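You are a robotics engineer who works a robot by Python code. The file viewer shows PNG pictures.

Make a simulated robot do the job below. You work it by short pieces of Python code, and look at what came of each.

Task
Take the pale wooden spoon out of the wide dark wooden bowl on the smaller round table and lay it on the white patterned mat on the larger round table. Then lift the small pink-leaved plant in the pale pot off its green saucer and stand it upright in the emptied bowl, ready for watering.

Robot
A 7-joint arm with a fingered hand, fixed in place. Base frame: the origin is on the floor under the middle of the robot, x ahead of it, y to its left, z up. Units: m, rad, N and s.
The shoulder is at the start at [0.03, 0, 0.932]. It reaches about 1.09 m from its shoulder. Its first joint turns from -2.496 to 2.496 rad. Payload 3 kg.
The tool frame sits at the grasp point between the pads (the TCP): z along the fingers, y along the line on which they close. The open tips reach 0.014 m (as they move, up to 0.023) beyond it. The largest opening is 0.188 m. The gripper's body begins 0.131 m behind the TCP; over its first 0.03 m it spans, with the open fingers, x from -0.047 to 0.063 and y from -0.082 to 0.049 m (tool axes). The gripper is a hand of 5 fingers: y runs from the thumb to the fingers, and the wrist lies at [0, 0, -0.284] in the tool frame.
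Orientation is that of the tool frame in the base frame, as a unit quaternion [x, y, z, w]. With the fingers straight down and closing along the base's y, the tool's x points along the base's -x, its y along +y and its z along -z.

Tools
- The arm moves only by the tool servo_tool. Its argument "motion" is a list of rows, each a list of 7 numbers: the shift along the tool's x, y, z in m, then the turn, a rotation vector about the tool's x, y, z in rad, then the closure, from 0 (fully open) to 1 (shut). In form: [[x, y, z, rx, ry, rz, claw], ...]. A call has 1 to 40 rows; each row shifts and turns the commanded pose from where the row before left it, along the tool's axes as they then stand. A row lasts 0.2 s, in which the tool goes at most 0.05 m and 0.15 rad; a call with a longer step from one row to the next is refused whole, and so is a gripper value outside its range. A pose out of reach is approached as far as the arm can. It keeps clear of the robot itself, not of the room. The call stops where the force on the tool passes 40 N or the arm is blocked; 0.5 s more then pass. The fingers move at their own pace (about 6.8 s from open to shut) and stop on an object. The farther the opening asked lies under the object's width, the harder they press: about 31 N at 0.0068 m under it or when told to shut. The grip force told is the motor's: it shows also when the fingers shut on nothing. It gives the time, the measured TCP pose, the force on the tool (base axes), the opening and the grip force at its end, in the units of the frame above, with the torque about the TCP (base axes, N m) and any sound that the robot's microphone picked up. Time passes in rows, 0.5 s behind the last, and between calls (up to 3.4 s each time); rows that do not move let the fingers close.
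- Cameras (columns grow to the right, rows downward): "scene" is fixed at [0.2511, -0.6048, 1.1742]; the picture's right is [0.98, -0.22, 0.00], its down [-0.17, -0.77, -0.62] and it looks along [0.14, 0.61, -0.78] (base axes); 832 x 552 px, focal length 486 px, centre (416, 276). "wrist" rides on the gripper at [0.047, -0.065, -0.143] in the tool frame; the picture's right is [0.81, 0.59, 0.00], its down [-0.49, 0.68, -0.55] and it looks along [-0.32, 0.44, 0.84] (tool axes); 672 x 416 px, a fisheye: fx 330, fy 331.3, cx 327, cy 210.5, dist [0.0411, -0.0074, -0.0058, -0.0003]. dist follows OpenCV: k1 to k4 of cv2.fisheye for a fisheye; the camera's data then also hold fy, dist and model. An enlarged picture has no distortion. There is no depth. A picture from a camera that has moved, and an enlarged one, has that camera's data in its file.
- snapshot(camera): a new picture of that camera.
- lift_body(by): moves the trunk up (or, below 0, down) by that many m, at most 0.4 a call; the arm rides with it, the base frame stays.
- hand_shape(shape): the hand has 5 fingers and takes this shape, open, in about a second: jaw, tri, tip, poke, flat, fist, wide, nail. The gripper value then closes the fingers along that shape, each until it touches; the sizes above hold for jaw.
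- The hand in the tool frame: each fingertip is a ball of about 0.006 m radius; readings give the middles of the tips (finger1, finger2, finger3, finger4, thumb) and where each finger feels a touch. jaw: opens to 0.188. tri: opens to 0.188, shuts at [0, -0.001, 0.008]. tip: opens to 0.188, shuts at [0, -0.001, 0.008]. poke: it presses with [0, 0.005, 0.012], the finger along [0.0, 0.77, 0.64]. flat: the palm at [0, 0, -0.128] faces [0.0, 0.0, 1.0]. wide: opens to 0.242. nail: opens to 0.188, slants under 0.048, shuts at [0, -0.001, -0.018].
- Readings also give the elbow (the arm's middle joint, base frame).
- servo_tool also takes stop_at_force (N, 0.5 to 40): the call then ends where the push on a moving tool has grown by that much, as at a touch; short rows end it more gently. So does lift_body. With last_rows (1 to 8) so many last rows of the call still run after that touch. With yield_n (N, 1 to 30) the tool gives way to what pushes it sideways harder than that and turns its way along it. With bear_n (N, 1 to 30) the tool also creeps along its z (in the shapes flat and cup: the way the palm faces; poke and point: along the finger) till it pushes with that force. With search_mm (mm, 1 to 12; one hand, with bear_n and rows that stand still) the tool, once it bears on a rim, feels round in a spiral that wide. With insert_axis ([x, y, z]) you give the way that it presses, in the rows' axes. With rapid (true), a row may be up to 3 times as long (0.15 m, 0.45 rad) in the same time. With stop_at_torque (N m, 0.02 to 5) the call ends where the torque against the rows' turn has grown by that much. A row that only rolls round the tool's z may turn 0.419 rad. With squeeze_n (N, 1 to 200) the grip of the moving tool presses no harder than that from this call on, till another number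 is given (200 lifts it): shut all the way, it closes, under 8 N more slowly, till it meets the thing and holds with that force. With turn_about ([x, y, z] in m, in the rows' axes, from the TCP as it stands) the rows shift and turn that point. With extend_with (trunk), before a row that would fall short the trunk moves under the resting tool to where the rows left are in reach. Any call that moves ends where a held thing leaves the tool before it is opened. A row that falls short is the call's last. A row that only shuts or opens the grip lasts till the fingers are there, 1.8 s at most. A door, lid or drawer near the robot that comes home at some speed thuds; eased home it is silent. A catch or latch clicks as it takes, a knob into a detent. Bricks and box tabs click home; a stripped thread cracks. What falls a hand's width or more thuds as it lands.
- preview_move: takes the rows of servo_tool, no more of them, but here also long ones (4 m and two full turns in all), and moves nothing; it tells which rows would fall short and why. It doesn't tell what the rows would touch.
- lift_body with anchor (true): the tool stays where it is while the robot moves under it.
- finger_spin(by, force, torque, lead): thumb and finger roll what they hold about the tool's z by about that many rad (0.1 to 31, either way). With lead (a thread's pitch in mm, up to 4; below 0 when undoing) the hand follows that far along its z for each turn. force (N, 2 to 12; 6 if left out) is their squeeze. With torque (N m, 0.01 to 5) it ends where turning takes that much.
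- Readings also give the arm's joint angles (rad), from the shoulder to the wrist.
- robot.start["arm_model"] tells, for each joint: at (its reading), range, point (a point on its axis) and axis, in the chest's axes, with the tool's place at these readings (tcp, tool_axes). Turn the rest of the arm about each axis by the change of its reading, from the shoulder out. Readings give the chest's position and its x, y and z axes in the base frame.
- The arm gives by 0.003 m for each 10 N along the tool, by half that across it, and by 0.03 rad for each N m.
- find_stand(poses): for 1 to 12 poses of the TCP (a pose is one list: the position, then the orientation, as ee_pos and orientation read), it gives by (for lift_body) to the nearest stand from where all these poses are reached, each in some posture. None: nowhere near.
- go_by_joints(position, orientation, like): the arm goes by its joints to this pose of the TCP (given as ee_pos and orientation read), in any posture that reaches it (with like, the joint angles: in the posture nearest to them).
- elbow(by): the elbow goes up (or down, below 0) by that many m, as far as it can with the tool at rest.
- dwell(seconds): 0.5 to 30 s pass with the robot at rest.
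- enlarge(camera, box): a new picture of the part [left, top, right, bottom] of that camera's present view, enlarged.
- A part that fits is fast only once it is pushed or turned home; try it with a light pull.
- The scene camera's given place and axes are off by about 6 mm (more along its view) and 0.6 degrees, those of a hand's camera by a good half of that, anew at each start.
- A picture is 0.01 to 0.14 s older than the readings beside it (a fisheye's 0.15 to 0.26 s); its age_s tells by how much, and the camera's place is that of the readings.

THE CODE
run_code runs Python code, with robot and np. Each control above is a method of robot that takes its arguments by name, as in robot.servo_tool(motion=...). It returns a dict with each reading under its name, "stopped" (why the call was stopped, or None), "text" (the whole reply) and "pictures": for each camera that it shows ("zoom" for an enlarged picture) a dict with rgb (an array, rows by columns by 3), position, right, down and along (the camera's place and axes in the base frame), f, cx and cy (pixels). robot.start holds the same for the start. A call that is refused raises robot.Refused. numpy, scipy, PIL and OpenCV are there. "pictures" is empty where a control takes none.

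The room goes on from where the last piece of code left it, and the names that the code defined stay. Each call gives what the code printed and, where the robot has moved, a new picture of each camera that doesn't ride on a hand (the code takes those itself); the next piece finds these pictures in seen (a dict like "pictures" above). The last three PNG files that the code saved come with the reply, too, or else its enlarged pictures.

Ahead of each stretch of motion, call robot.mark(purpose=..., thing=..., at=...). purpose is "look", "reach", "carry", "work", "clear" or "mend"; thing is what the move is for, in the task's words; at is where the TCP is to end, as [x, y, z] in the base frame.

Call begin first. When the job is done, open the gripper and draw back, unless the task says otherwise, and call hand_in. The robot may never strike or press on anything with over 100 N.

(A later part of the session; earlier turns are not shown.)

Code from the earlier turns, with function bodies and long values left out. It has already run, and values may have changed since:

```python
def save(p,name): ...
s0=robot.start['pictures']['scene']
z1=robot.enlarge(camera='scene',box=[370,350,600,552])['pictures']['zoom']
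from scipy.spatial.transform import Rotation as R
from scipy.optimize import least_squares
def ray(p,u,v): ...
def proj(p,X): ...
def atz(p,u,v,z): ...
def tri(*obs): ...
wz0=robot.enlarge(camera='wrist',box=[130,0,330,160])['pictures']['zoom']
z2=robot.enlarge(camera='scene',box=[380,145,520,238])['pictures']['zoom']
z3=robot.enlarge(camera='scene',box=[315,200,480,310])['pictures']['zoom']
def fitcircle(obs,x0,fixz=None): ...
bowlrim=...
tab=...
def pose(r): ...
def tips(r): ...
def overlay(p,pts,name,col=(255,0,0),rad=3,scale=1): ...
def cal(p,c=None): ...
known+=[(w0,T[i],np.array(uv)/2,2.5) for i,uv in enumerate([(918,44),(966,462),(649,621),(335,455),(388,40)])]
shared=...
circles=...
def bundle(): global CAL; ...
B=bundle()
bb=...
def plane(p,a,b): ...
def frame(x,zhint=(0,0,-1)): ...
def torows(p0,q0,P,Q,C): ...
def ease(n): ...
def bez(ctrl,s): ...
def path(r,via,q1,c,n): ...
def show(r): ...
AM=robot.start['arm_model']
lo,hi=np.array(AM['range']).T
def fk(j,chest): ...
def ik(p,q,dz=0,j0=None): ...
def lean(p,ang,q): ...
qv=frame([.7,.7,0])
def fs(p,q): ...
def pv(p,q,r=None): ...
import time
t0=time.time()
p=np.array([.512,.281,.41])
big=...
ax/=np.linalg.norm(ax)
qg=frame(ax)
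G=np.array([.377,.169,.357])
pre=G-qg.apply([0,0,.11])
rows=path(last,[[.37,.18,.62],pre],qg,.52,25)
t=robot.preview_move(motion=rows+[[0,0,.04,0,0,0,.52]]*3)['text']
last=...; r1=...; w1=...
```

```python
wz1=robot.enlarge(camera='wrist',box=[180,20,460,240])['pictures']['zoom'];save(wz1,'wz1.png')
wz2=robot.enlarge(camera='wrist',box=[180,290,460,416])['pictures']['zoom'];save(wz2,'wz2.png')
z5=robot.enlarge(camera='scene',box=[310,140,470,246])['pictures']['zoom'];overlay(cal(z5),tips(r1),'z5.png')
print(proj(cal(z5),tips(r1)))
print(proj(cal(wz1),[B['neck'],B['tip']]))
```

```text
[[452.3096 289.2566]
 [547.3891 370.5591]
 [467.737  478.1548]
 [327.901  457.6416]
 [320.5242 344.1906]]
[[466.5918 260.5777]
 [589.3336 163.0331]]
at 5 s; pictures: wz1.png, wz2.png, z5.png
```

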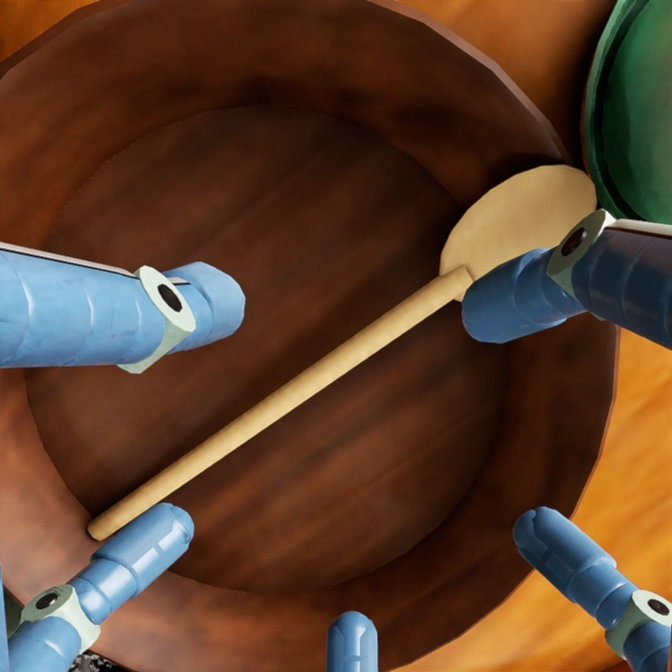

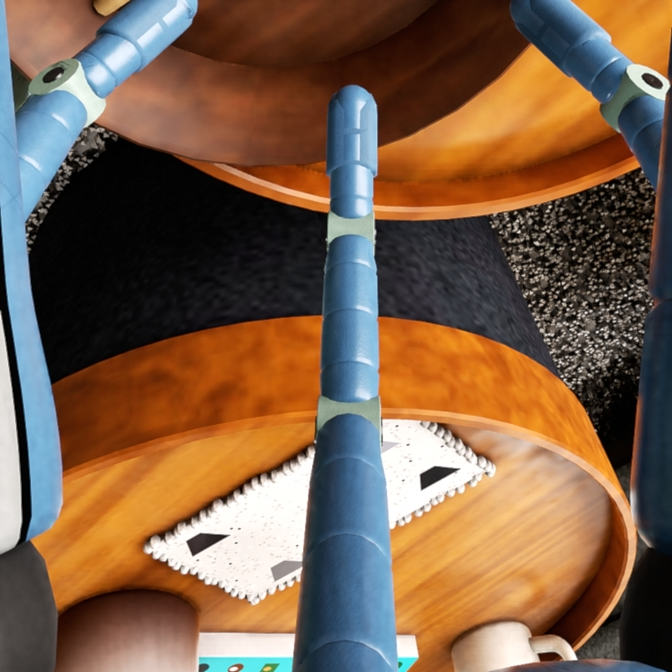

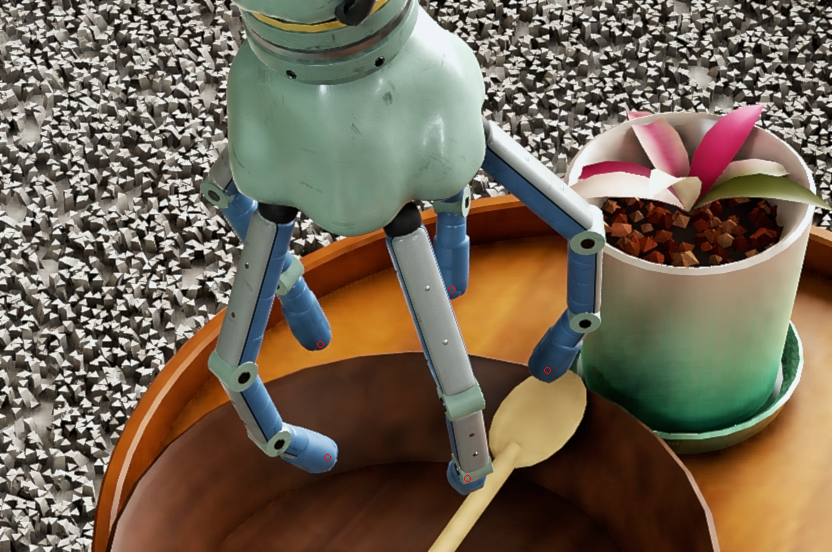

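```python
T1=tips(r1)
known+=[(z5,T1[i],uv,2.5) for i,uv in [(1,(546,368)),(3,(325,457)),(4,(317,338)),(0,(453,286))]]
known+=[(wz1,T1[i],uv,4) for i,uv in [(1,(537,530)),(2,(352,634)),(3,(171,526)),(0,(492,313)),(4,(215,300))]]
shared['neck'].append((wz1,468,275))
shared['k1']=[(z1,334,285),(wz2,230,535)];shared['k2']=[(z1,306,334),(wz2,193,556)]
shared['k3']=[(z1,540,136),(wz2,460,471)];shared['k4']=[(z1,518,178),(wz2,421,491)]
shared['mB']=[(z1,579,135),(wz2,490,468)];shared['mC']=[(z1,427,439),(wz2,254,599)];shared['mD']=[(z1,251,320),(wz2,150,548)]
shared['green']=[(z2,535,208),(w1,602,114)]
bowlrim+=[(wz1,*q) for q in [(430,17),(495,61),(550,123),(619,350),(612,410),(590,475),(20,65),(85,18)]]+[(wz2,*q) for q in [(200,160),(290,164),(400,138),(470,98)]]
bb+=[(wz1,*q) for q in [(100,168),(170,122),(250,106),(330,116),(400,148),(450,195),(508,380),(490,470),(430,545),(350,585),(280,592),(210,582),(50,460),(27,390)]]
circles['floor']=(bb,[.353,.143,.32,.105])
tab+=[(wz2,*q) for q in [(260,194),(420,220),(500,212),(580,193)]]
bigo=[(z1,*q) for q in [(3,335),(60,225),(130,140),(220,73),(320,31),(430,17),(540,28),(650,60),(750,110),(825,172)]]+[(wz2,*q) for q in [(100,462),(200,427),(300,410),(420,407),(500,420),(580,460),(625,510),(634,560),(610,615)]]
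circles['big']=(bigo,[.42,-.47,.42,.28])
B=bundle()
obs=[(z3,(246,447),(467,138)),(wz1,(97,531),(455,284)),(wz0,(389,0),(386,70))]
pl=[plane(*o) for o in obs]
a=np.cross(pl[0][1],pl[1][1]);a/=np.linalg.norm(a);a*=np.sign(a[0]);print('axis',a,np.degrees(np.arcsin(a[2])),np.degrees(np.arccos(abs(pl[0][1]@pl[1][1]))))
def onplane(p,u,v,pl):
    o,d=ray(cal(p),u,v);return o+d*((pl[0]-o)@pl[1])/(d@pl[1])
E=onplane(wz1,93,533,pl[0]);N=onplane(wz1,468,275,pl[0]);print(E,N,np.linalg.norm(N-E),np.linalg.norm(B['tip']-E),wz1['f'])
print((N-pl[2][0])@pl[2][1],(E-pl[2][0])@pl[2][1])
```

```text
cal [-0.0072 -0.0043  0.0041  0.017   0.0035  0.0072  0.0006  0.0013  0.0011
  0.0045  0.0042 -0.0156] rms 0.6812262865180536 max 2.6036132511149552
neck [0.4127 0.2018 0.3657]
tip [0.4465 0.2387 0.3701]
pink [0.5599 0.3273 0.4346]
lp [0.5029 0.356  0.4187]
white [0.445  0.2758 0.4386]
ctr [0.5134 0.2815 0.4161]
k1 [ 0.3721 -0.3337  0.3538]
k2 [ 0.3478 -0.358   0.3535]
k3 [ 0.5308 -0.271   0.355 ]
k4 [ 0.5066 -0.2947  0.3541]
mB [ 0.5568 -0.2752  0.3521]
mC [ 0.3996 -0.4299  0.353 ]
mD [ 0.3175 -0.3426  0.3536]
green [0.5644 0.2327 0.4475]
pot [0.5129 0.2805 0.4292 0.0583]
bowl [0.354  0.1414 0.3648 0.1337]
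sau [0.5118 0.2795 0.3301 0.0598]
tab [0.447  0.1788 0.3375 0.2297]
floor [0.3535 0.1408 0.3227 0.105 ]
big [ 0.4279 -0.4621  0.3695  0.2913]
axis [0.6913 0.6966 0.1921] 11.075124032327617 40.1772252120936
[0.2775 0.0656 0.3278] [0.4125 0.2014 0.3657] 0.19517637714991243 0.24553067824136865 668.8
0.000409487728482799 0.0010301902324197142
at 5 s; pictures: none, as the robot has not moved
```

```python
mc=np.array([atz(cal(z1),u,v,.354) for u,v in [(413,53),(579,135),(427,439),(251,320)]]);print(mc)
MC=mc.mean(0);ml=(mc[0]+mc[1]-mc[2]-mc[3])/2;print(MC,np.linalg.norm(ml),np.linalg.norm(mc[0]-mc[1]));ml/=np.linalg.norm(ml);print(ml)
mw=np.cross([0,0,-1],ml)
for off in (0,-.01,-.02):
  for z in (.364,.37):
    p=MC+off*mw;p[2]=z
    print(off,z,[pv(p,frame(ml)*R.from_rotvec([-np.radians(t),0,0])).split('short by')[-1][:8] for t in (6,9,12,15,18,21)])
S=E+.137*a
for t in (10,15,18):
    q=frame(a)*R.from_rotvec([-np.radians(t),0,0]);print(t,q.apply([0,0,1]),pv(S-q.apply([0,.004,.006]),q))
gp=[(cal(z1),u,v) for u,v in [(159,495),(168,445),(200,400),(250,373),(370,412),(398,455),(406,505),(403,545),(165,545)]]
for z in (.42,.45,.48): print(fitcircle(gp,[.3,-.45,z,.06],fixz=z))
print([atz(cal(wz2),u,v,.346) for u,v in [(62,612),(100,594),(140,589),(180,598),(198,615)]])
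```

```text
[[ 0.469  -0.1931  0.354 ]
 [ 0.5568 -0.2757  0.354 ]
 [ 0.3998 -0.4301  0.354 ]
 [ 0.3176 -0.3427  0.354 ]]
[ 0.4358 -0.3104  0.354 ] 0.21651166988859488 0.12054578755641056
[ 0.7123  0.7019 -0.    ]
0 0.364 [' 0.042 m', ' 0.032 m', ' 0.024 m', ' 0.021 m', ' 0.013 m', ' 0.018 m']
0 0.37 [' 0.03 m ', ' 0.02 m ', ' 0.011 m', ' 0.008 m', 'every ro', 'every ro']
-0.01 0.364 [' 0.032 m', ' 0.021 m', ' 0.013 m', ' 0.017 m', ' 0.009 m', ' 0.009 m']
-0.01 0.37 [' 0.019 m', ' 0.008 m', 'every ro', 'every ro', 'every ro', 'every ro']
-0.02 0.364 [' 0.022 m', ' 0.016 m', ' 0.005 m', 'every ro', 'every ro', 'every ro']
-0.02 0.37 [' 0.011 m', 'every ro', 'every ro', 'every ro', 'every ro', 'every ro']
10 [ 0.2565  0.012  -0.9665] every row is in reach
15 [ 0.3144 -0.0506 -0.9479] every row is in reach
18 [ 0.348  -0.088  -0.9333] every row is in reach
(array([ 0.3062, -0.4534,  1.1072,  0.0635]), np.float64(0.000806626538455868))
(array([ 0.3038, -0.4591,  0.472 ,  0.061 ]), np.float64(0.0007745177917155011))
(array([ 0.3014, -0.4649,  0.4687,  0.0585]), np.float64(0.0007424090193571195))
[array([ 0.2557, -0.4374,  0.346 ]), array([ 0.2828, -0.4164,  0.346 ]), array([ 0.3115, -0.4146,  0.346 ]), array([ 0.3419, -0.4337,  0.346 ]), array([ 0.3575, -0.4632,  0.346 ])]
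at 5 s; pictures: scene
```

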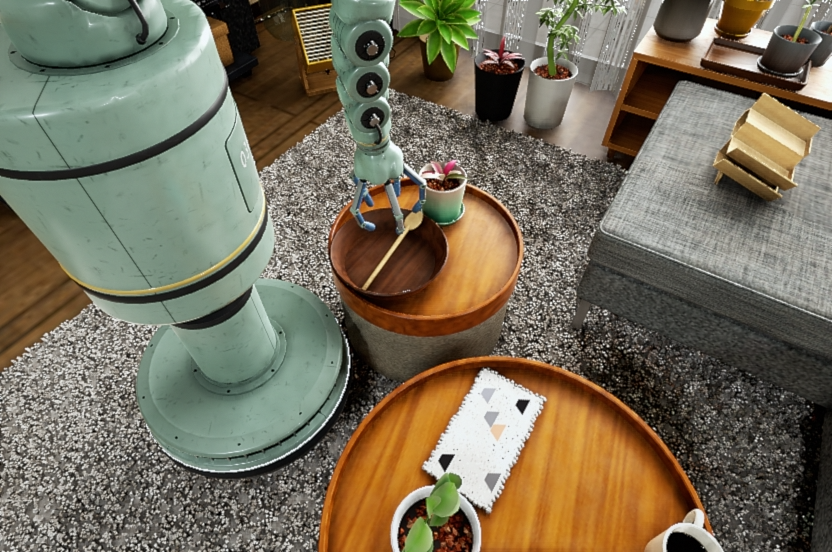

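```python
qg=frame(a)*R.from_rotvec([-np.radians(12),0,0])
rodT=np.array([0,.004,.0065])
G=S-qg.apply(rodT)
rows=path(last,[G-qg.apply([0,0,.05]),G],qg,.64,11)
t=robot.preview_move(motion=rows)['text'];print(G,t)
if t.startswith('every'):
    robot.mark(purpose='reach',thing='pale wooden spoon',at=G.tolist())
    last=robot.servo_tool(motion=rows,squeeze_n=8);show(last)
    r2=last;p,q=pose(last)
    print('rod in tool',q.inv().apply(S-p),q.inv().apply(a))
    w2=robot.snapshot(camera='wrist')['pictures']['wrist'];overlay(cal(w2),np.r_[tips(last),[E+k*a for k in np.arange(0,.2,.02)]],'w2.png',scale=2)
    z6=robot.enlarge(camera='scene',box=[315,190,480,300])['pictures']['zoom'];overlay(cal(z6),np.r_[tips(last),[S]],'z6.png')
```

```text
[0.3678 0.164  0.3595] every row is in reach
fingertips at the last pose, as now bent (base frame): [[0.392, 0.21, 0.359], [0.418, 0.156, 0.367], [0.376, 0.114, 0.355], [0.326, 0.143, 0.34], [0.336, 0.201, 0.342]]
time: 7.9
ee_pos: [0.3667, 0.165, 0.3602]
orientation: [0.917, 0.372, 0.128, 0.06]
wrist_force: [0.0, -0.7, -0.3]
torque: [0.0, -0.05, 0.02]
finger_gap: 0.0659
finger_force: 0.1
shape: jaw
fingertips: [[0.0383, -0.0113, 0.0075], [0.0232, 0.0319, 0.0084], [-0.0233, 0.0323, 0.0086], [-0.038, -0.0118, 0.0081], [-0.0005, -0.0397, 0.0068]]
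joint angles: [-0.986, 0.653, 0.225, 0.36, 0.007, -0.152, 1.381]
elbow: [0.2886, 0.2128, 0.8606]
joints allow a turn about the tool's z of: [2.269, -4.363]
trunk travel left (down, up): [-0.04, 0.45]
chest position: [-0.0012, 0.0002, 1.0156]
chest axes: [[1.0, 0.0001, 0.0005], [-0.0001, 1.0, -0.0003], [-0.0005, 0.0003, 1.0]]
rod in tool [-0.0001  0.0053  0.0075] [ 1.      0.0022 -0.0014]
at 8 s; pictures: scene, w2.png, z6.png
```

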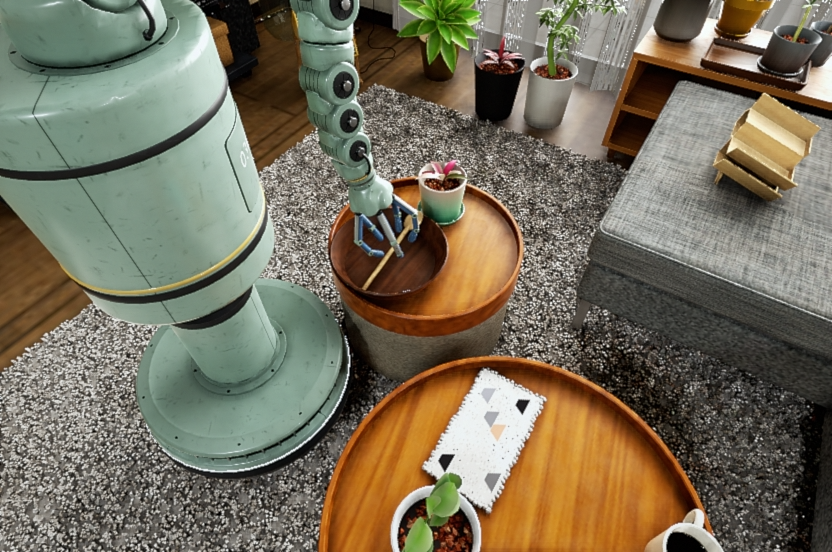

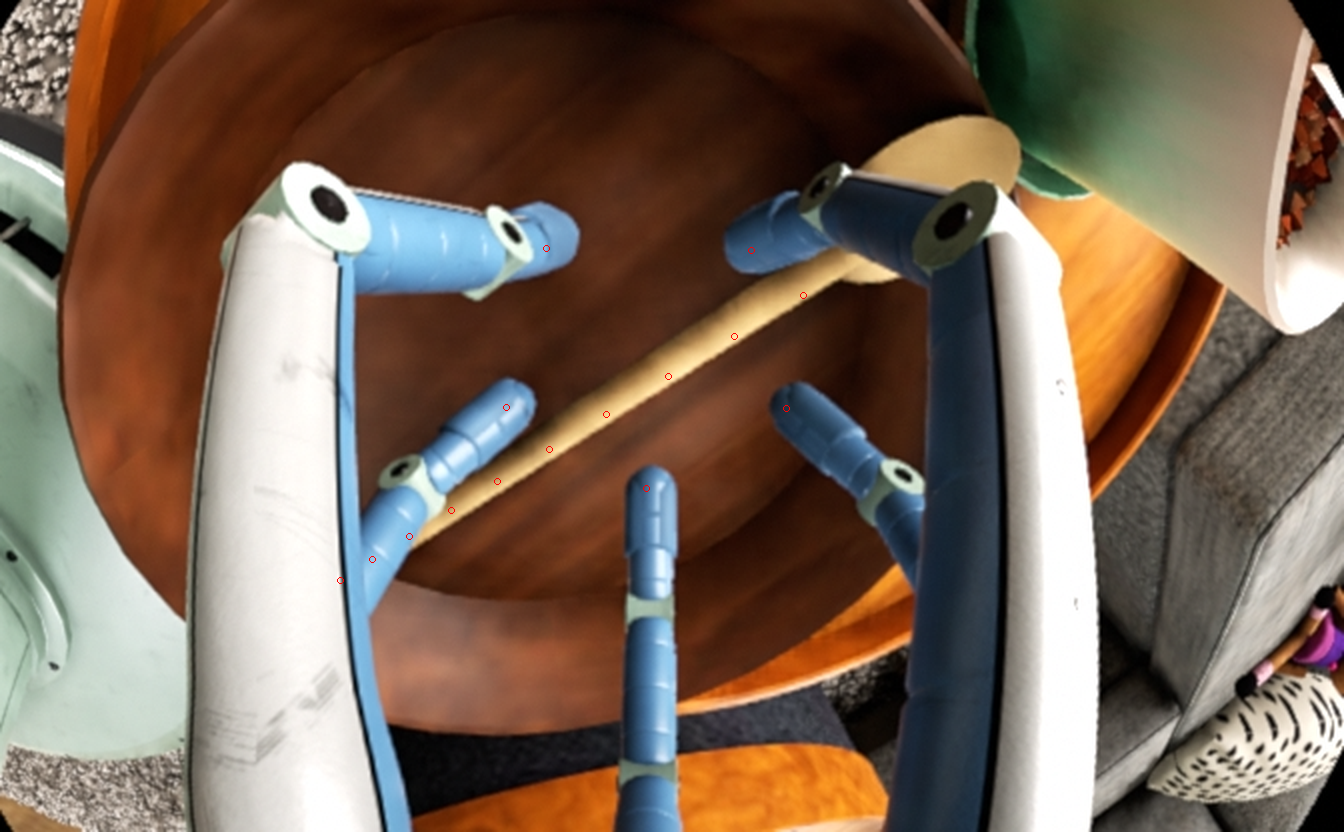

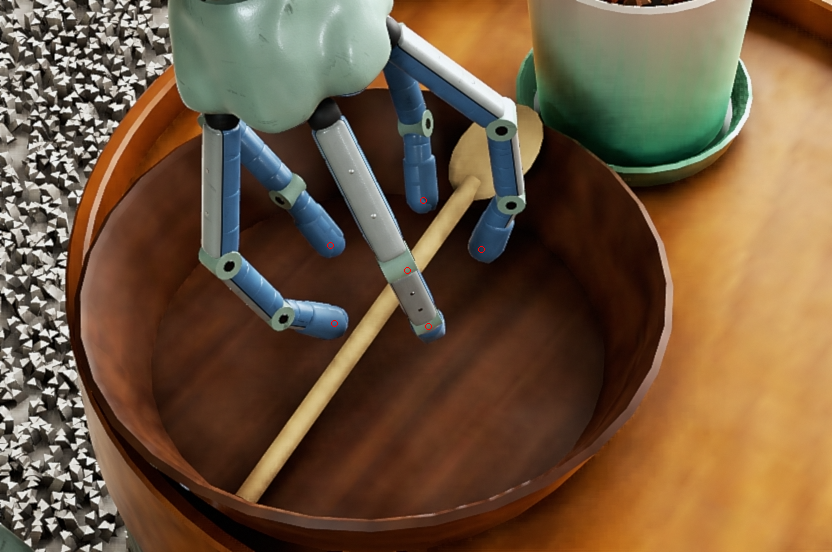

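```python
pl2=plane(w2,(549/2,443/2),(804/2,282/2))
p,q=pose(last)
X=np.linalg.solve(np.array([pl2[1],pl[0][1],a]),[pl2[1]@pl2[0],pl[0][1]@pl[0][0],a@S]);print('rod in tool',q.inv().apply(X-p))
rows=[[0,0,.0015,0,0,0,.7],[0,0,.0012,0,0,0,.8],[0,0,0,0,0,0,1]]+[[0,0,0,0,0,0,1]]*4
last=robot.servo_tool(motion=rows,squeeze_n=8);show(last)
w3=robot.snapshot(camera='wrist')['pictures']['wrist'];overlay(cal(w3),tips(last),'w3.png',scale=2)
z7=robot.enlarge(camera='scene',box=[315,190,480,300])['pictures']['zoom'];save(z7,'z7.png')
```

```text
rod in tool [-0.0001  0.0039  0.0092]
time: 14.2
ee_pos: [0.368, 0.1638, 0.3565]
orientation: [0.918, 0.371, 0.129, 0.06]
wrist_force: [-0.5, -0.6, 1.0]
mean force: [-0.13, -0.35, 0.5]
torque: [-0.02, -0.01, -0.03]
finger_gap: 0.0084
finger_force: 2.6
shape: jaw
fingertips: [[0.0091, -0.0039, 0.0083], [0.0113, 0.0158, 0.0089], [-0.0103, 0.0158, 0.0078], [-0.0091, -0.0028, 0.0074], [0.0002, -0.0061, 0.007]]
touch: [[0.0066, -0.0012, 0.0082], [0.0113, 0.0109, 0.0096], [-0.0104, 0.011, 0.0088], [-0.007, -0.0005, 0.0082], -]
joint angles: [-0.923, 0.653, 0.19, 0.36, 0.061, -0.155, 1.33]
elbow: [0.2912, 0.2127, 0.8624]
joints allow a turn about the tool's z of: [2.094, -4.363]
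trunk travel left (down, up): [-0.04, 0.45]
chest position: [-0.0007, -0.0002, 1.0158]
chest axes: [[1.0, 0.0, 0.0], [0.0, 1.0, 0.0], [0.0, 0.0, 1.0]]
at 15 s; pictures: scene, w3.png, z7.png
```

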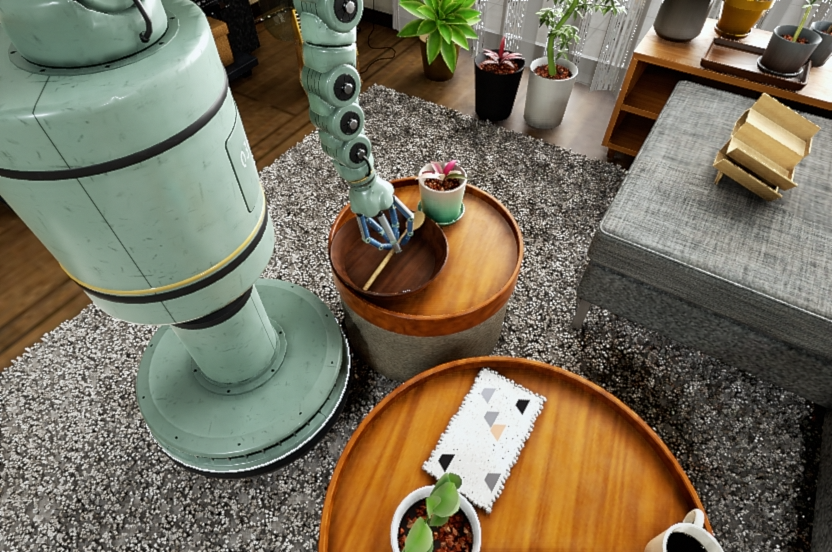

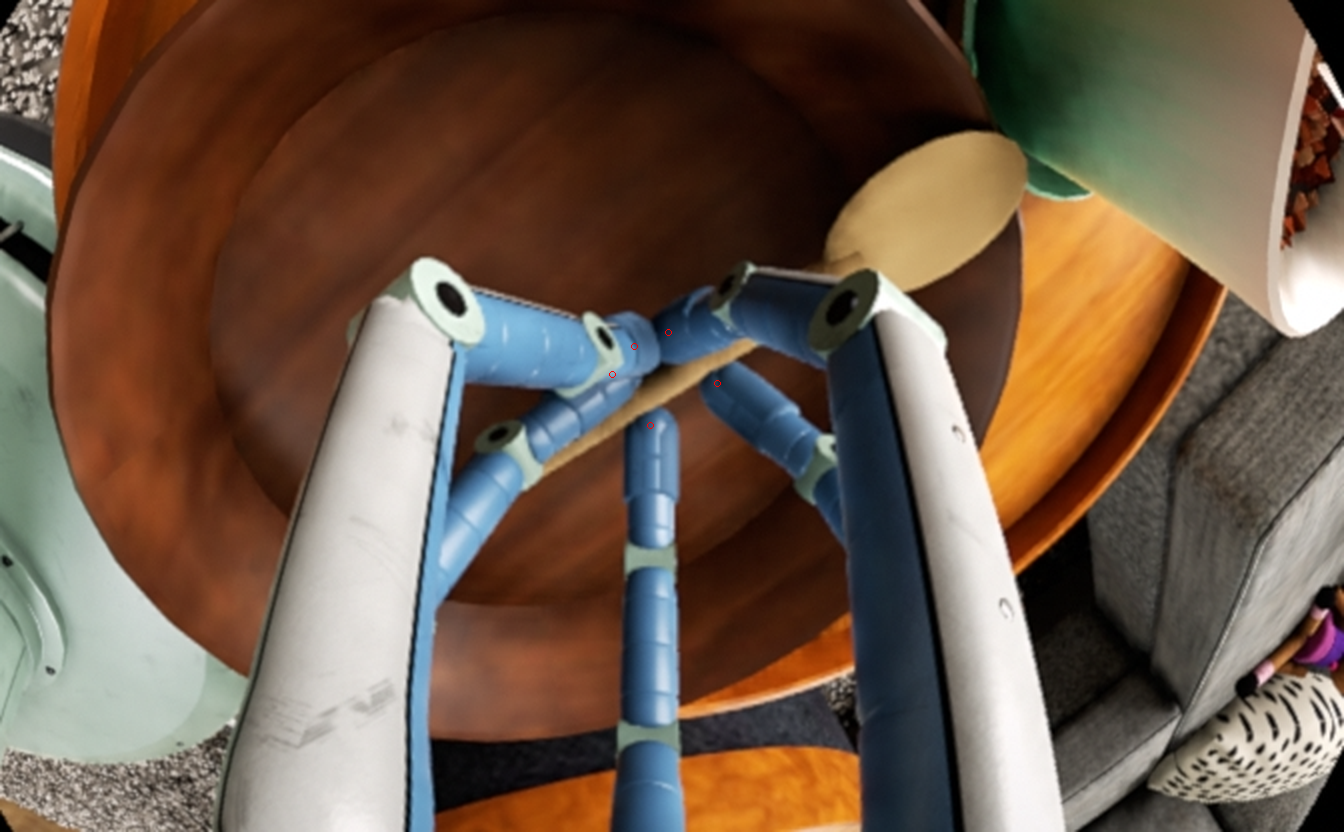

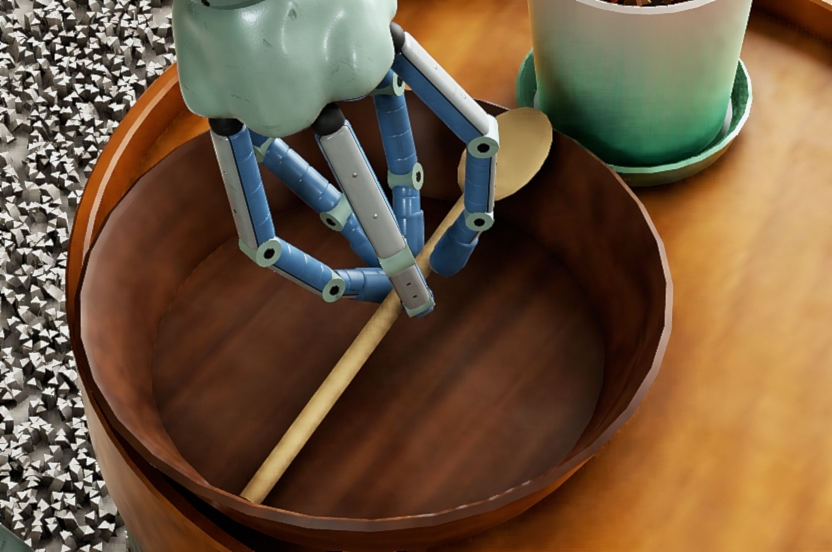

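```python
robot.mark(purpose='carry',thing='pale wooden spoon',at=[.432,-.294,.372])
p,q=pose(last)
rows=path(last,[p+[0,0,.05],p+[.004,-.008,.095]],q*R.from_rotvec([0,-.06,0]),1,10)
last=robot.servo_tool(motion=rows);show(last);r4=last
w4=robot.snapshot(camera='wrist')['pictures']['wrist'];overlay(cal(w4),tips(last),'w4.png',scale=2)
z8=robot.enlarge(camera='scene',box=[305,165,485,285])['pictures']['zoom'];save(z8,'z8.png')
```

```text
time: 17.1
ee_pos: [0.3713, 0.1553, 0.4509]
orientation: [0.92, 0.372, 0.101, 0.068]
wrist_force: [0.8, 0.8, 0.0]
torque: [-0.02, -0.03, -0.02]
finger_gap: 0.0086
finger_force: 3.2
shape: jaw
fingertips: [[0.0091, -0.0039, 0.0083], [0.0113, 0.0158, 0.0089], [-0.0103, 0.0158, 0.0078], [-0.0091, -0.0028, 0.0074], [0.0002, -0.0061, 0.007]]
touch: [[0.0066, -0.0014, 0.0082], [0.0107, 0.0112, 0.0087], [-0.0106, 0.0107, 0.0092], [-0.0072, -0.001, 0.0078], -]
joint angles: [-1.033, 0.532, 0.436, 0.433, 0.168, -0.138, 0.803]
elbow: [0.3205, 0.1825, 0.9661]
joints allow a turn about the tool's z of: [2.094, -4.014]
trunk travel left (down, up): [-0.04, 0.45]
chest position: [0.0006, -0.0007, 1.0177]
chest axes: [[1.0, 0.0, 0.0], [0.0, 1.0, -0.0001], [0.0, 0.0001, 1.0]]
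at 18 s; pictures: scene, w4.png, z8.png
```

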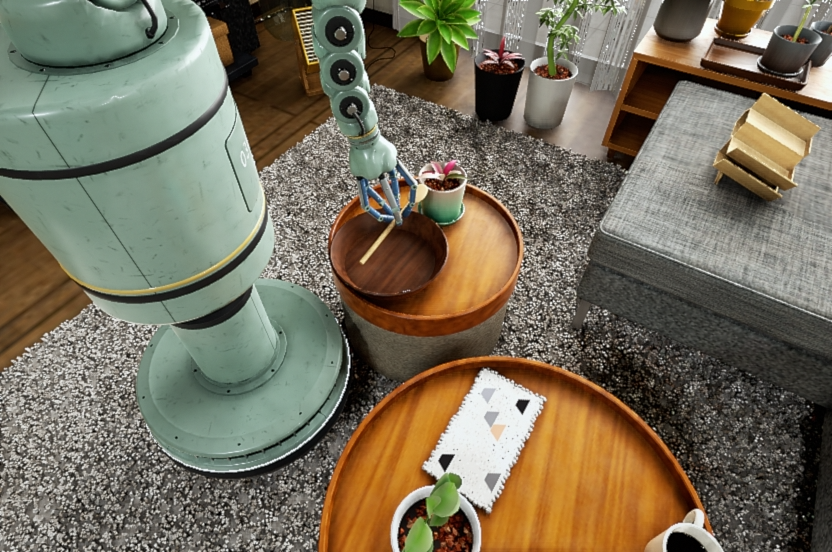

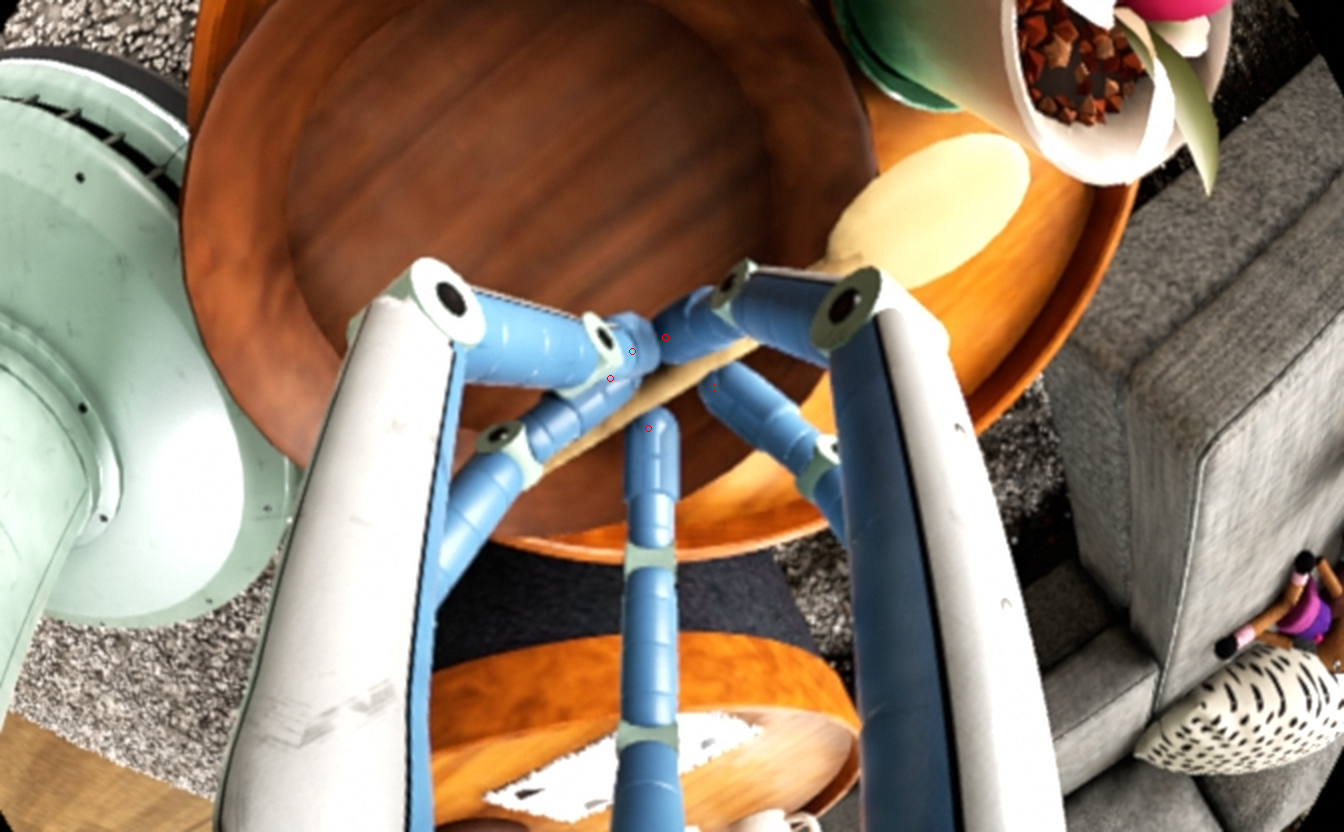

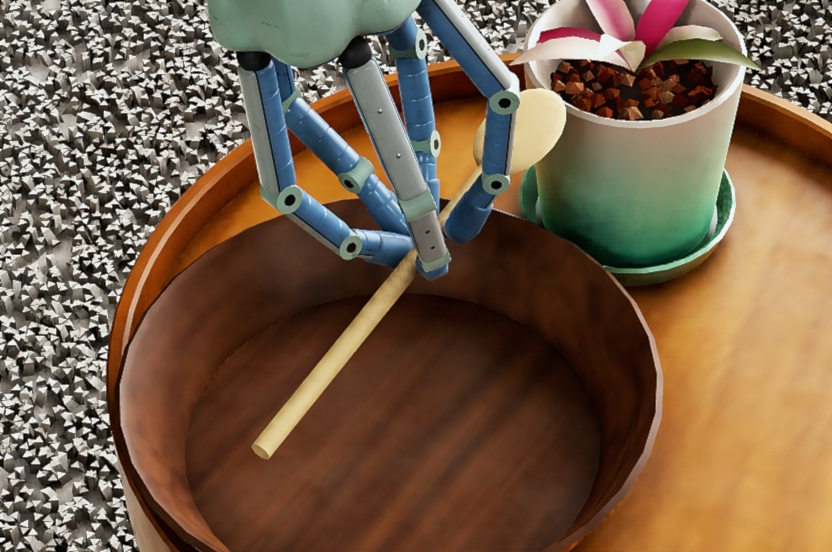

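```python
p,q=pose(last)
rodT=np.array([0,.0055,.0088]);C=p+q.apply(rodT)
o,d=ray(cal(z8),261,452);b=d@(o-C);disc=b*b-(np.sum((o-C)**2)-.137**2)
for s in(-1,1): print('end',q.inv().apply(o+d*(-b+s*np.sqrt(disc))-p))
X,e=tri((cal(w4),1020/2,148/2),(cal(z8),552,90));print('tip',q.inv().apply(X-p),e)
pa=plane(z8,(261,452),(410,266));pb=plane(w4,(590/2,434/2),(745/2,344/2));aa=np.cross(pa[1],pb[1]);aa/=np.linalg.norm(aa);print(q.inv().apply(aa))
def place(h,roll,off,z):
    u=np.array([np.cos(np.radians(h)),np.sin(np.radians(h)),0]);qq=frame(u)*R.from_rotvec([-np.radians(roll),0,0])
    pp=MC+off*mw+.012*u-qq.apply(rodT);pp[2]=z;return pp,qq
for h in (55,65):
  for off in (0,-.007):
    for z in (.366,.371):
        print(h,off,z,[pv(*place(h,t,off,z)).split('short by')[-1][:8] for t in (9,12,15,18,21)])
print([atz(cal(z1),340,340,z) for z in (.48,.52,.56)])
```

```text
end [-0.1368  0.0086  0.003 ]
end [-0.0919 -0.0612  0.0855]
tip [0.1123 0.0037 0.0112] [0.0011011955367615023, 0.0011011955367616186]
[-0.9998 -0.0147  0.0105]
55 0 0.366 [' 0.016 m', 'every ro', 'every ro', 'every ro', 'every ro']
55 0 0.371 ['every ro', 'every ro', 'every ro', 'every ro', 'every ro']
55 -0.007 0.366 [' 0.007 m', 'every ro', 'every ro', 'every ro', 'every ro']
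55 -0.007 0.371 ['every ro', 'every ro', 'every ro', 'every ro', 'every ro']
65 0 0.366 [' 0.018 m', ' 0.009 m', 'every ro', 'every ro', 'every ro']
65 0 0.371 ['every ro', 'every ro', 'every ro', 'every ro', 'every ro']
65 -0.007 0.366 [' 0.007 m', 'every ro', 'every ro', 'every ro', 'every ro']
65 -0.007 0.371 ['every ro', 'every ro', 'every ro', 'every ro', 'every ro']
[array([ 0.348 , -0.4017,  0.48  ]), array([ 0.3421, -0.4129,  0.52  ]), array([ 0.3361, -0.4242,  0.56  ])]
at 20 s; pictures: scene
```

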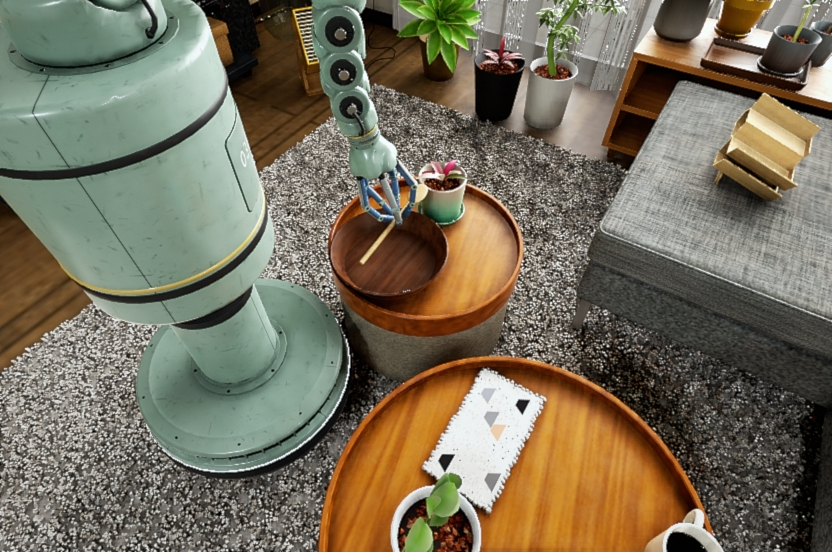

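```python
PP,QP=place(62,12,-.002,.371);print(PP)
p,q=pose(last)
rows=path(last,[[.42,0,.475],PP+[0,.02,.10],PP+[0,0,.022]],QP,1,22)
t=robot.preview_move(motion=rows)['text'];print(np.abs(rows).max(0),t)
if t.startswith('every'):
    robot.mark(purpose='carry',thing='pale wooden spoon',at=PP.tolist())
    last=robot.servo_tool(motion=rows);show(last);r5=last
    w5=robot.snapshot(camera='wrist')['pictures']['wrist'];overlay(cal(w5),np.r_[tips(last),mc,[B[k] for k in('k1','k2','k3','k4')]],'w5.png',scale=2)
    z9=robot.enlarge(camera='scene',box=[370,340,620,530])['pictures']['zoom'];save(z9,'z9.png')
```

```text
[ 0.4336 -0.295   0.371 ]
[0.024  0.0233 0.0118 0.001  0.0048 0.0218 1.    ] every row is in reach
fingertips at the last pose, as now bent (base frame): [[0.436, -0.286, 0.387], [0.453, -0.293, 0.391], [0.443, -0.312, 0.391], [0.427, -0.302, 0.387], [0.429, -0.292, 0.388]]
time: 27.2
ee_pos: [0.4328, -0.2935, 0.3953]
orientation: [0.854, 0.51, 0.055, 0.092]
wrist_force: [0.5, 0.3, 0.2]
torque: [0.03, 0.01, 0.0]
finger_gap: 0.0097
finger_force: 3.1
shape: jaw
fingertips: [[0.0091, -0.0039, 0.0083], [0.0113, 0.0158, 0.0089], [-0.0103, 0.0158, 0.0078], [-0.0091, -0.0028, 0.0074], [-0.0007, -0.0059, 0.0063]]
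touch: [[0.0062, -0.0002, 0.008], [0.0109, 0.0105, 0.009], [-0.0106, 0.0113, 0.0088], [-0.0065, -0.0006, 0.0081], -]
joint angles: [0.745, 0.62, -0.059, 0.267, -0.618, 0.002, 0.478]
elbow: [0.332, -0.2415, 0.9085]
joints allow a turn about the tool's z of: [5.934, -4.014]
trunk travel left (down, up): [-0.04, 0.45]
chest position: [0.0006, -0.0008, 1.0174]
chest axes: [[1.0, 0.0, 0.0], [0.0, 1.0, 0.0], [0.0, 0.0, 1.0]]
at 28 s; pictures: scene, w5.png, z9.png
```

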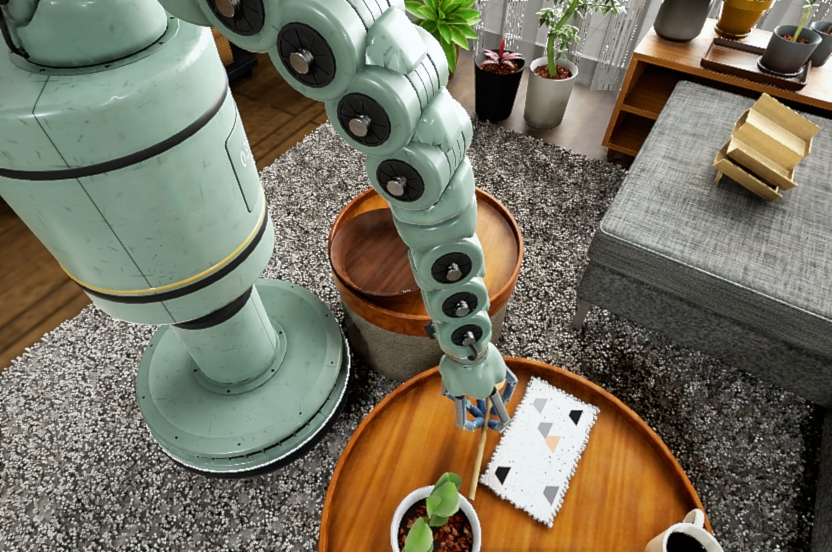

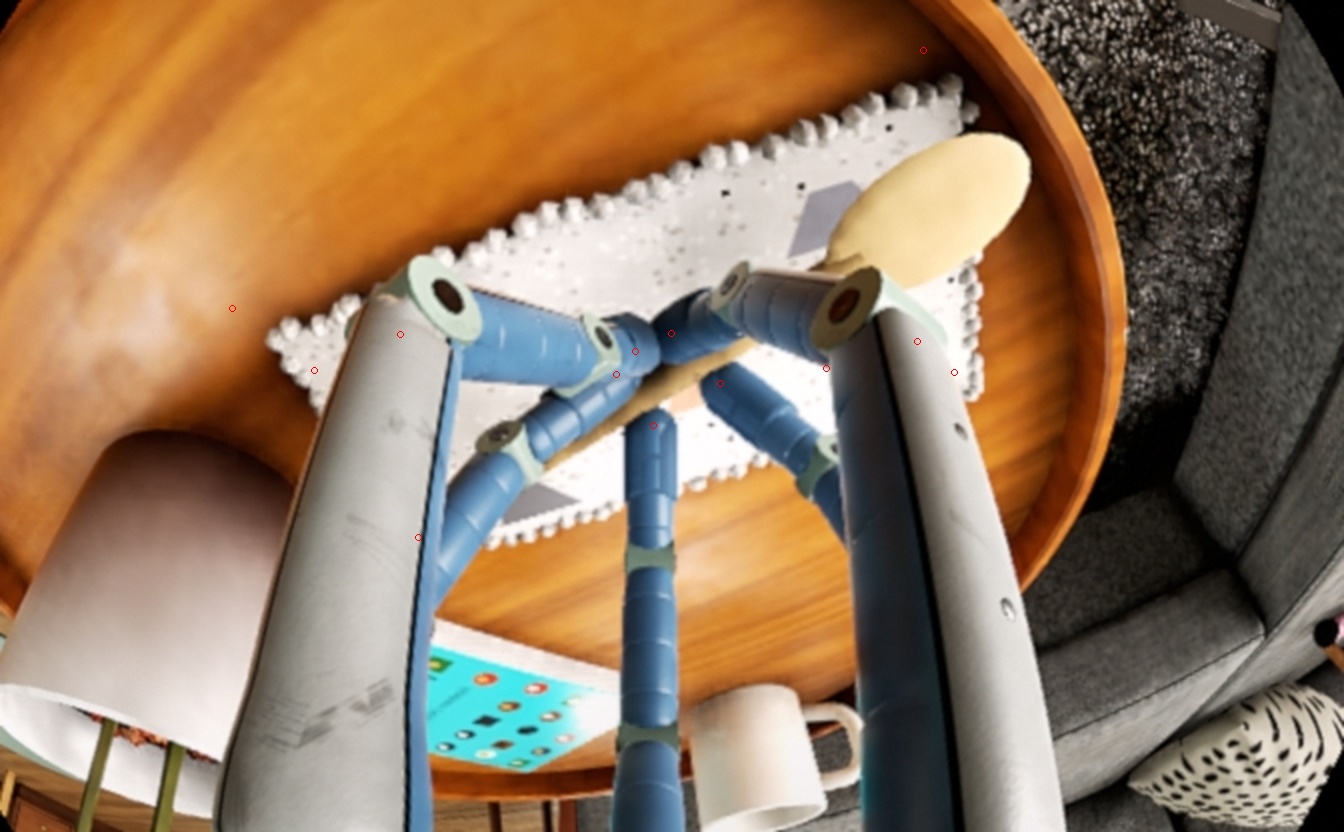

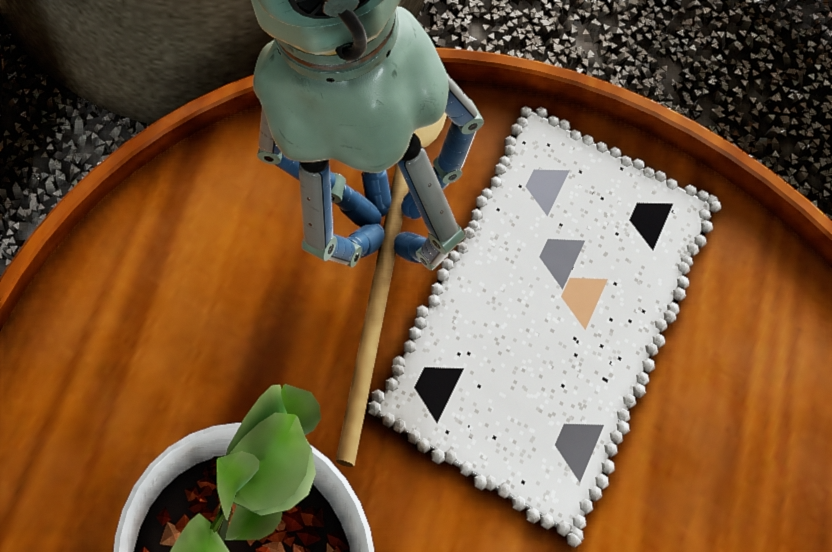

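```python
w6=robot.snapshot(camera='wrist')['pictures']['wrist']
z10=robot.enlarge(camera='scene',box=[370,340,620,530])['pictures']['zoom'];save(z10,'z10.png')
mc2=np.array([atz(cal(z9),u,v,.354) for u,v in [(528,113),(714,205),(574,537),(376,408)]]);print(mc2,mc2-mc)
overlay(cal(w6),mc2,'w6.png',scale=2)
print(np.abs(z10['rgb'].astype(float)-z9['rgb']).mean())
```

```text
[[ 0.5526 -0.2328  0.354 ]
 [ 0.64   -0.3169  0.354 ]
 [ 0.4836 -0.4703  0.354 ]
 [ 0.4019 -0.384   0.354 ]] [[ 0.0836 -0.0397  0.    ]
 [ 0.0832 -0.0412  0.    ]
 [ 0.0838 -0.0402  0.    ]
 [ 0.0844 -0.0413  0.    ]]
0.8902069397993311
at 30 s; pictures: z10.png, w6.png
```

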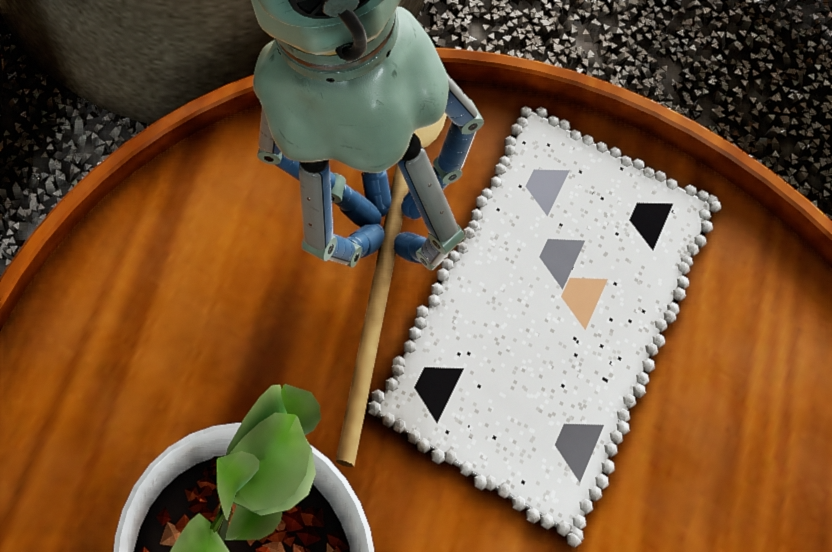

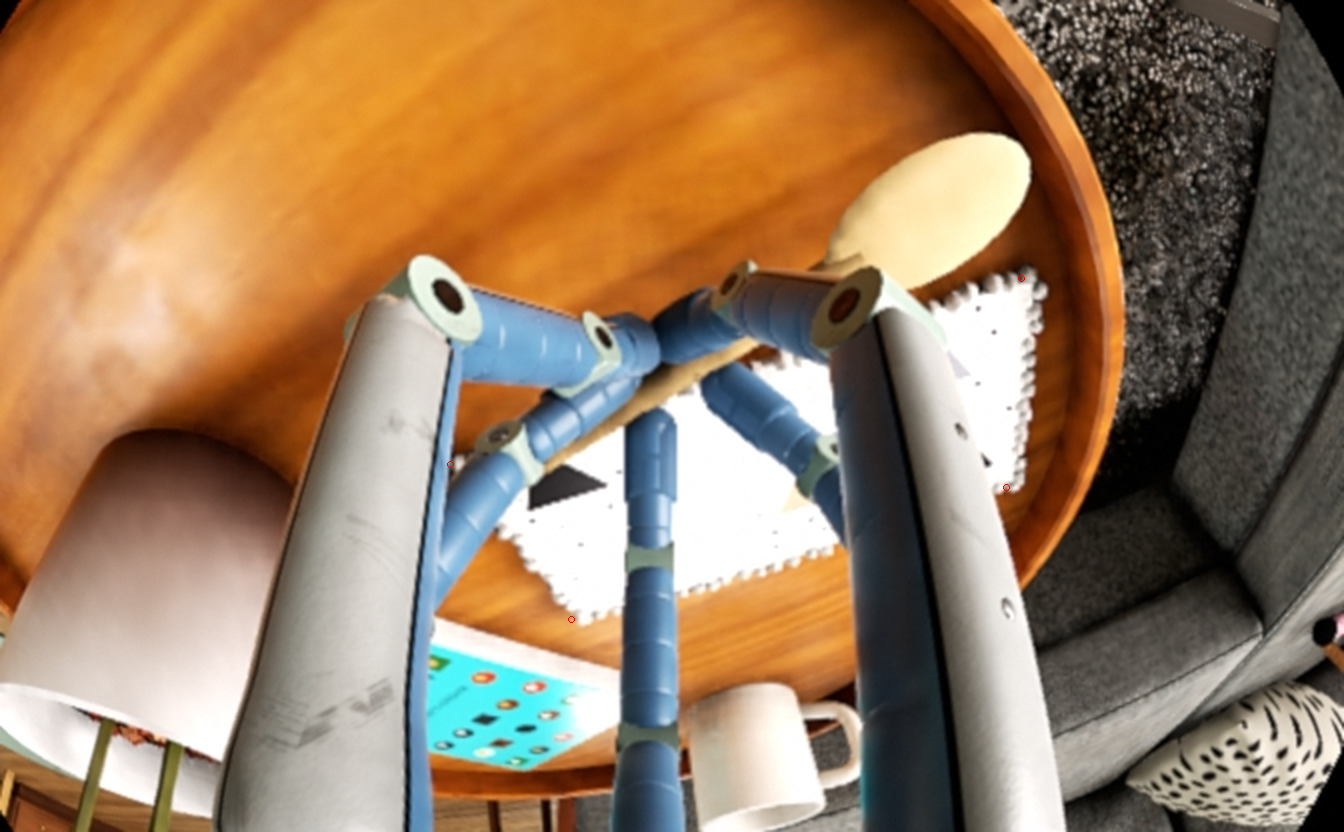

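```python
for r in (r1,r2,r5):
    f=fk(r['joint angles'],r['chest position']);print(f[0]-r['ee_pos'])
MC0=MC.copy();MC=mc2.mean(0);print(MC)
hi0=hi.copy()
def zmin(xy,qq,dz):
    a_,b_=.25,.55
    for _ in range(9):
        m=(a_+b_)/2
        if ik(np.array([*xy,m]),qq,dz,j0=[-np.arctan2(xy[1],xy[0]-.03),.6,0.01,.25,0.01,.05,.3])[1]<.001:b_=m
        else:a_=m
    return round(b_,3)
for j2 in (.64577,.66,.68):
    hi[1]=j2
    pp=np.array([.512,.281,0]);print('j2',j2,'pot',zmin(pp[:2],lean(pp,np.radians(20),qv),0))
    print('  mat',[zmin(place(55,t,0,.37)[0][:2],place(55,t,0,.37)[1],0) for t in (15,20,25,30,35)])
def zminp(xy,qq):
    a_,b_=.32,.52
    for _ in range(7):
        m=(a_+b_)/2
        if pv([*xy,m],qq).startswith('every'):b_=m
        else:a_=m
    return round(b_,3)
print('preview pot',zminp(pp[:2],lean(pp,np.radians(20),qv)))
for off in (0,-.015,-.03):
    print('preview mat',off,[zminp(place(55,t,off,.37)[0][:2],place(55,t,off,.37)[1]) for t in (15,20,25,30,35)])
print(pv(*place(55,25,-.01,.372)),fs(*place(55,25,-.01,.372)))
```

```text
[-0.0565  0.0006  0.0555]
[-0.0791 -0.0369  0.0566]
[-0.0718  0.0323  0.0179]
[ 0.5195 -0.351   0.354 ]
j2 0.64577 pot 0.441
  mat [0.493, 0.471, 0.46, 0.456, 0.457]
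j2 0.66 pot 0.437
  mat [0.493, 0.471, 0.457, 0.45, 0.451]
j2 0.68 pot 0.434
  mat [0.493, 0.471, 0.455, 0.446, 0.445]
preview pot 0.386
preview mat 0 [0.417, 0.406, 0.401, 0.403, 0.408]
preview mat -0.015 [0.406, 0.397, 0.393, 0.397, 0.403]
preview mat -0.03 [0.397, 0.389, 0.389, 0.392, 0.398]
would fall short: row 1 (row 1: joint 2 at its end (1 is at the shoulder); short by 0.04 m and 0.105 rad; no clear posture reaches the last pose from here; with extend_with the robot looks for a place from which the rows are in reach) None
at 34 s; pictures: scene
```

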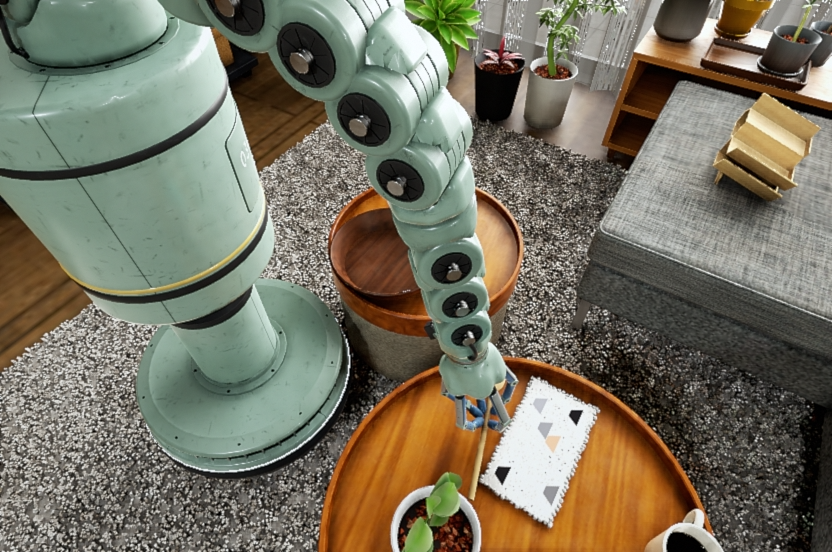

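```python
robot.mark(purpose='carry',thing='pale wooden spoon',at=place(55,18,-.008,.372)[0].tolist())
last=robot.lift_body(by=-.04,anchor=True);show(last)
for h in (50,60):
  for off in (0,-.008,-.016):
    print('preview mat',h,off,[zminp(place(h,t,off,.37)[0][:2],place(h,t,off,.37)[1]) for t in (12,15,18,21,24)])
```

```text
time: 35.0
ee_pos: [0.4331, -0.2936, 0.395]
orientation: [0.854, 0.51, 0.055, 0.092]
wrist_force: [-0.2, -1.1, -0.5]
torque: [0.02, 0.02, -0.02]
finger_gap: 0.0097
finger_force: 3.6
shape: jaw
fingertips: [[0.0091, -0.0039, 0.0083], [0.0113, 0.0158, 0.0089], [-0.0103, 0.0158, 0.0078], [-0.0091, -0.0028, 0.0074], [-0.0007, -0.0059, 0.0063]]
touch: [[0.0068, -0.0015, 0.0074], [0.01, 0.0111, 0.0096], [-0.0111, 0.0109, 0.0083], [-0.0072, -0.0011, 0.0081], -]
joint angles: [0.675, 0.572, -0.016, 0.312, -0.639, -0.016, 0.492]
elbow: [0.3415, -0.2398, 0.9064]
trunk travel left (down, up): [0.0, 0.49]
chest position: [0.0, 0.0013, 0.9787]
chest axes: [[1.0, 0.0, 0.0], [0.0, 1.0, 0.0], [0.0, 0.0, 1.0]]
preview mat 50 0 [0.386, 0.378, 0.37, 0.365, 0.362]
preview mat 50 -0.008 [0.379, 0.372, 0.365, 0.361, 0.357]
preview mat 50 -0.016 [0.373, 0.365, 0.359, 0.356, 0.354]
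preview mat 60 0 [0.384, 0.376, 0.368, 0.364, 0.361]
preview mat 60 -0.008 [0.376, 0.37, 0.362, 0.359, 0.357]
preview mat 60 -0.016 [0.372, 0.365, 0.357, 0.354, 0.353]
at 39 s; pictures: scene
```

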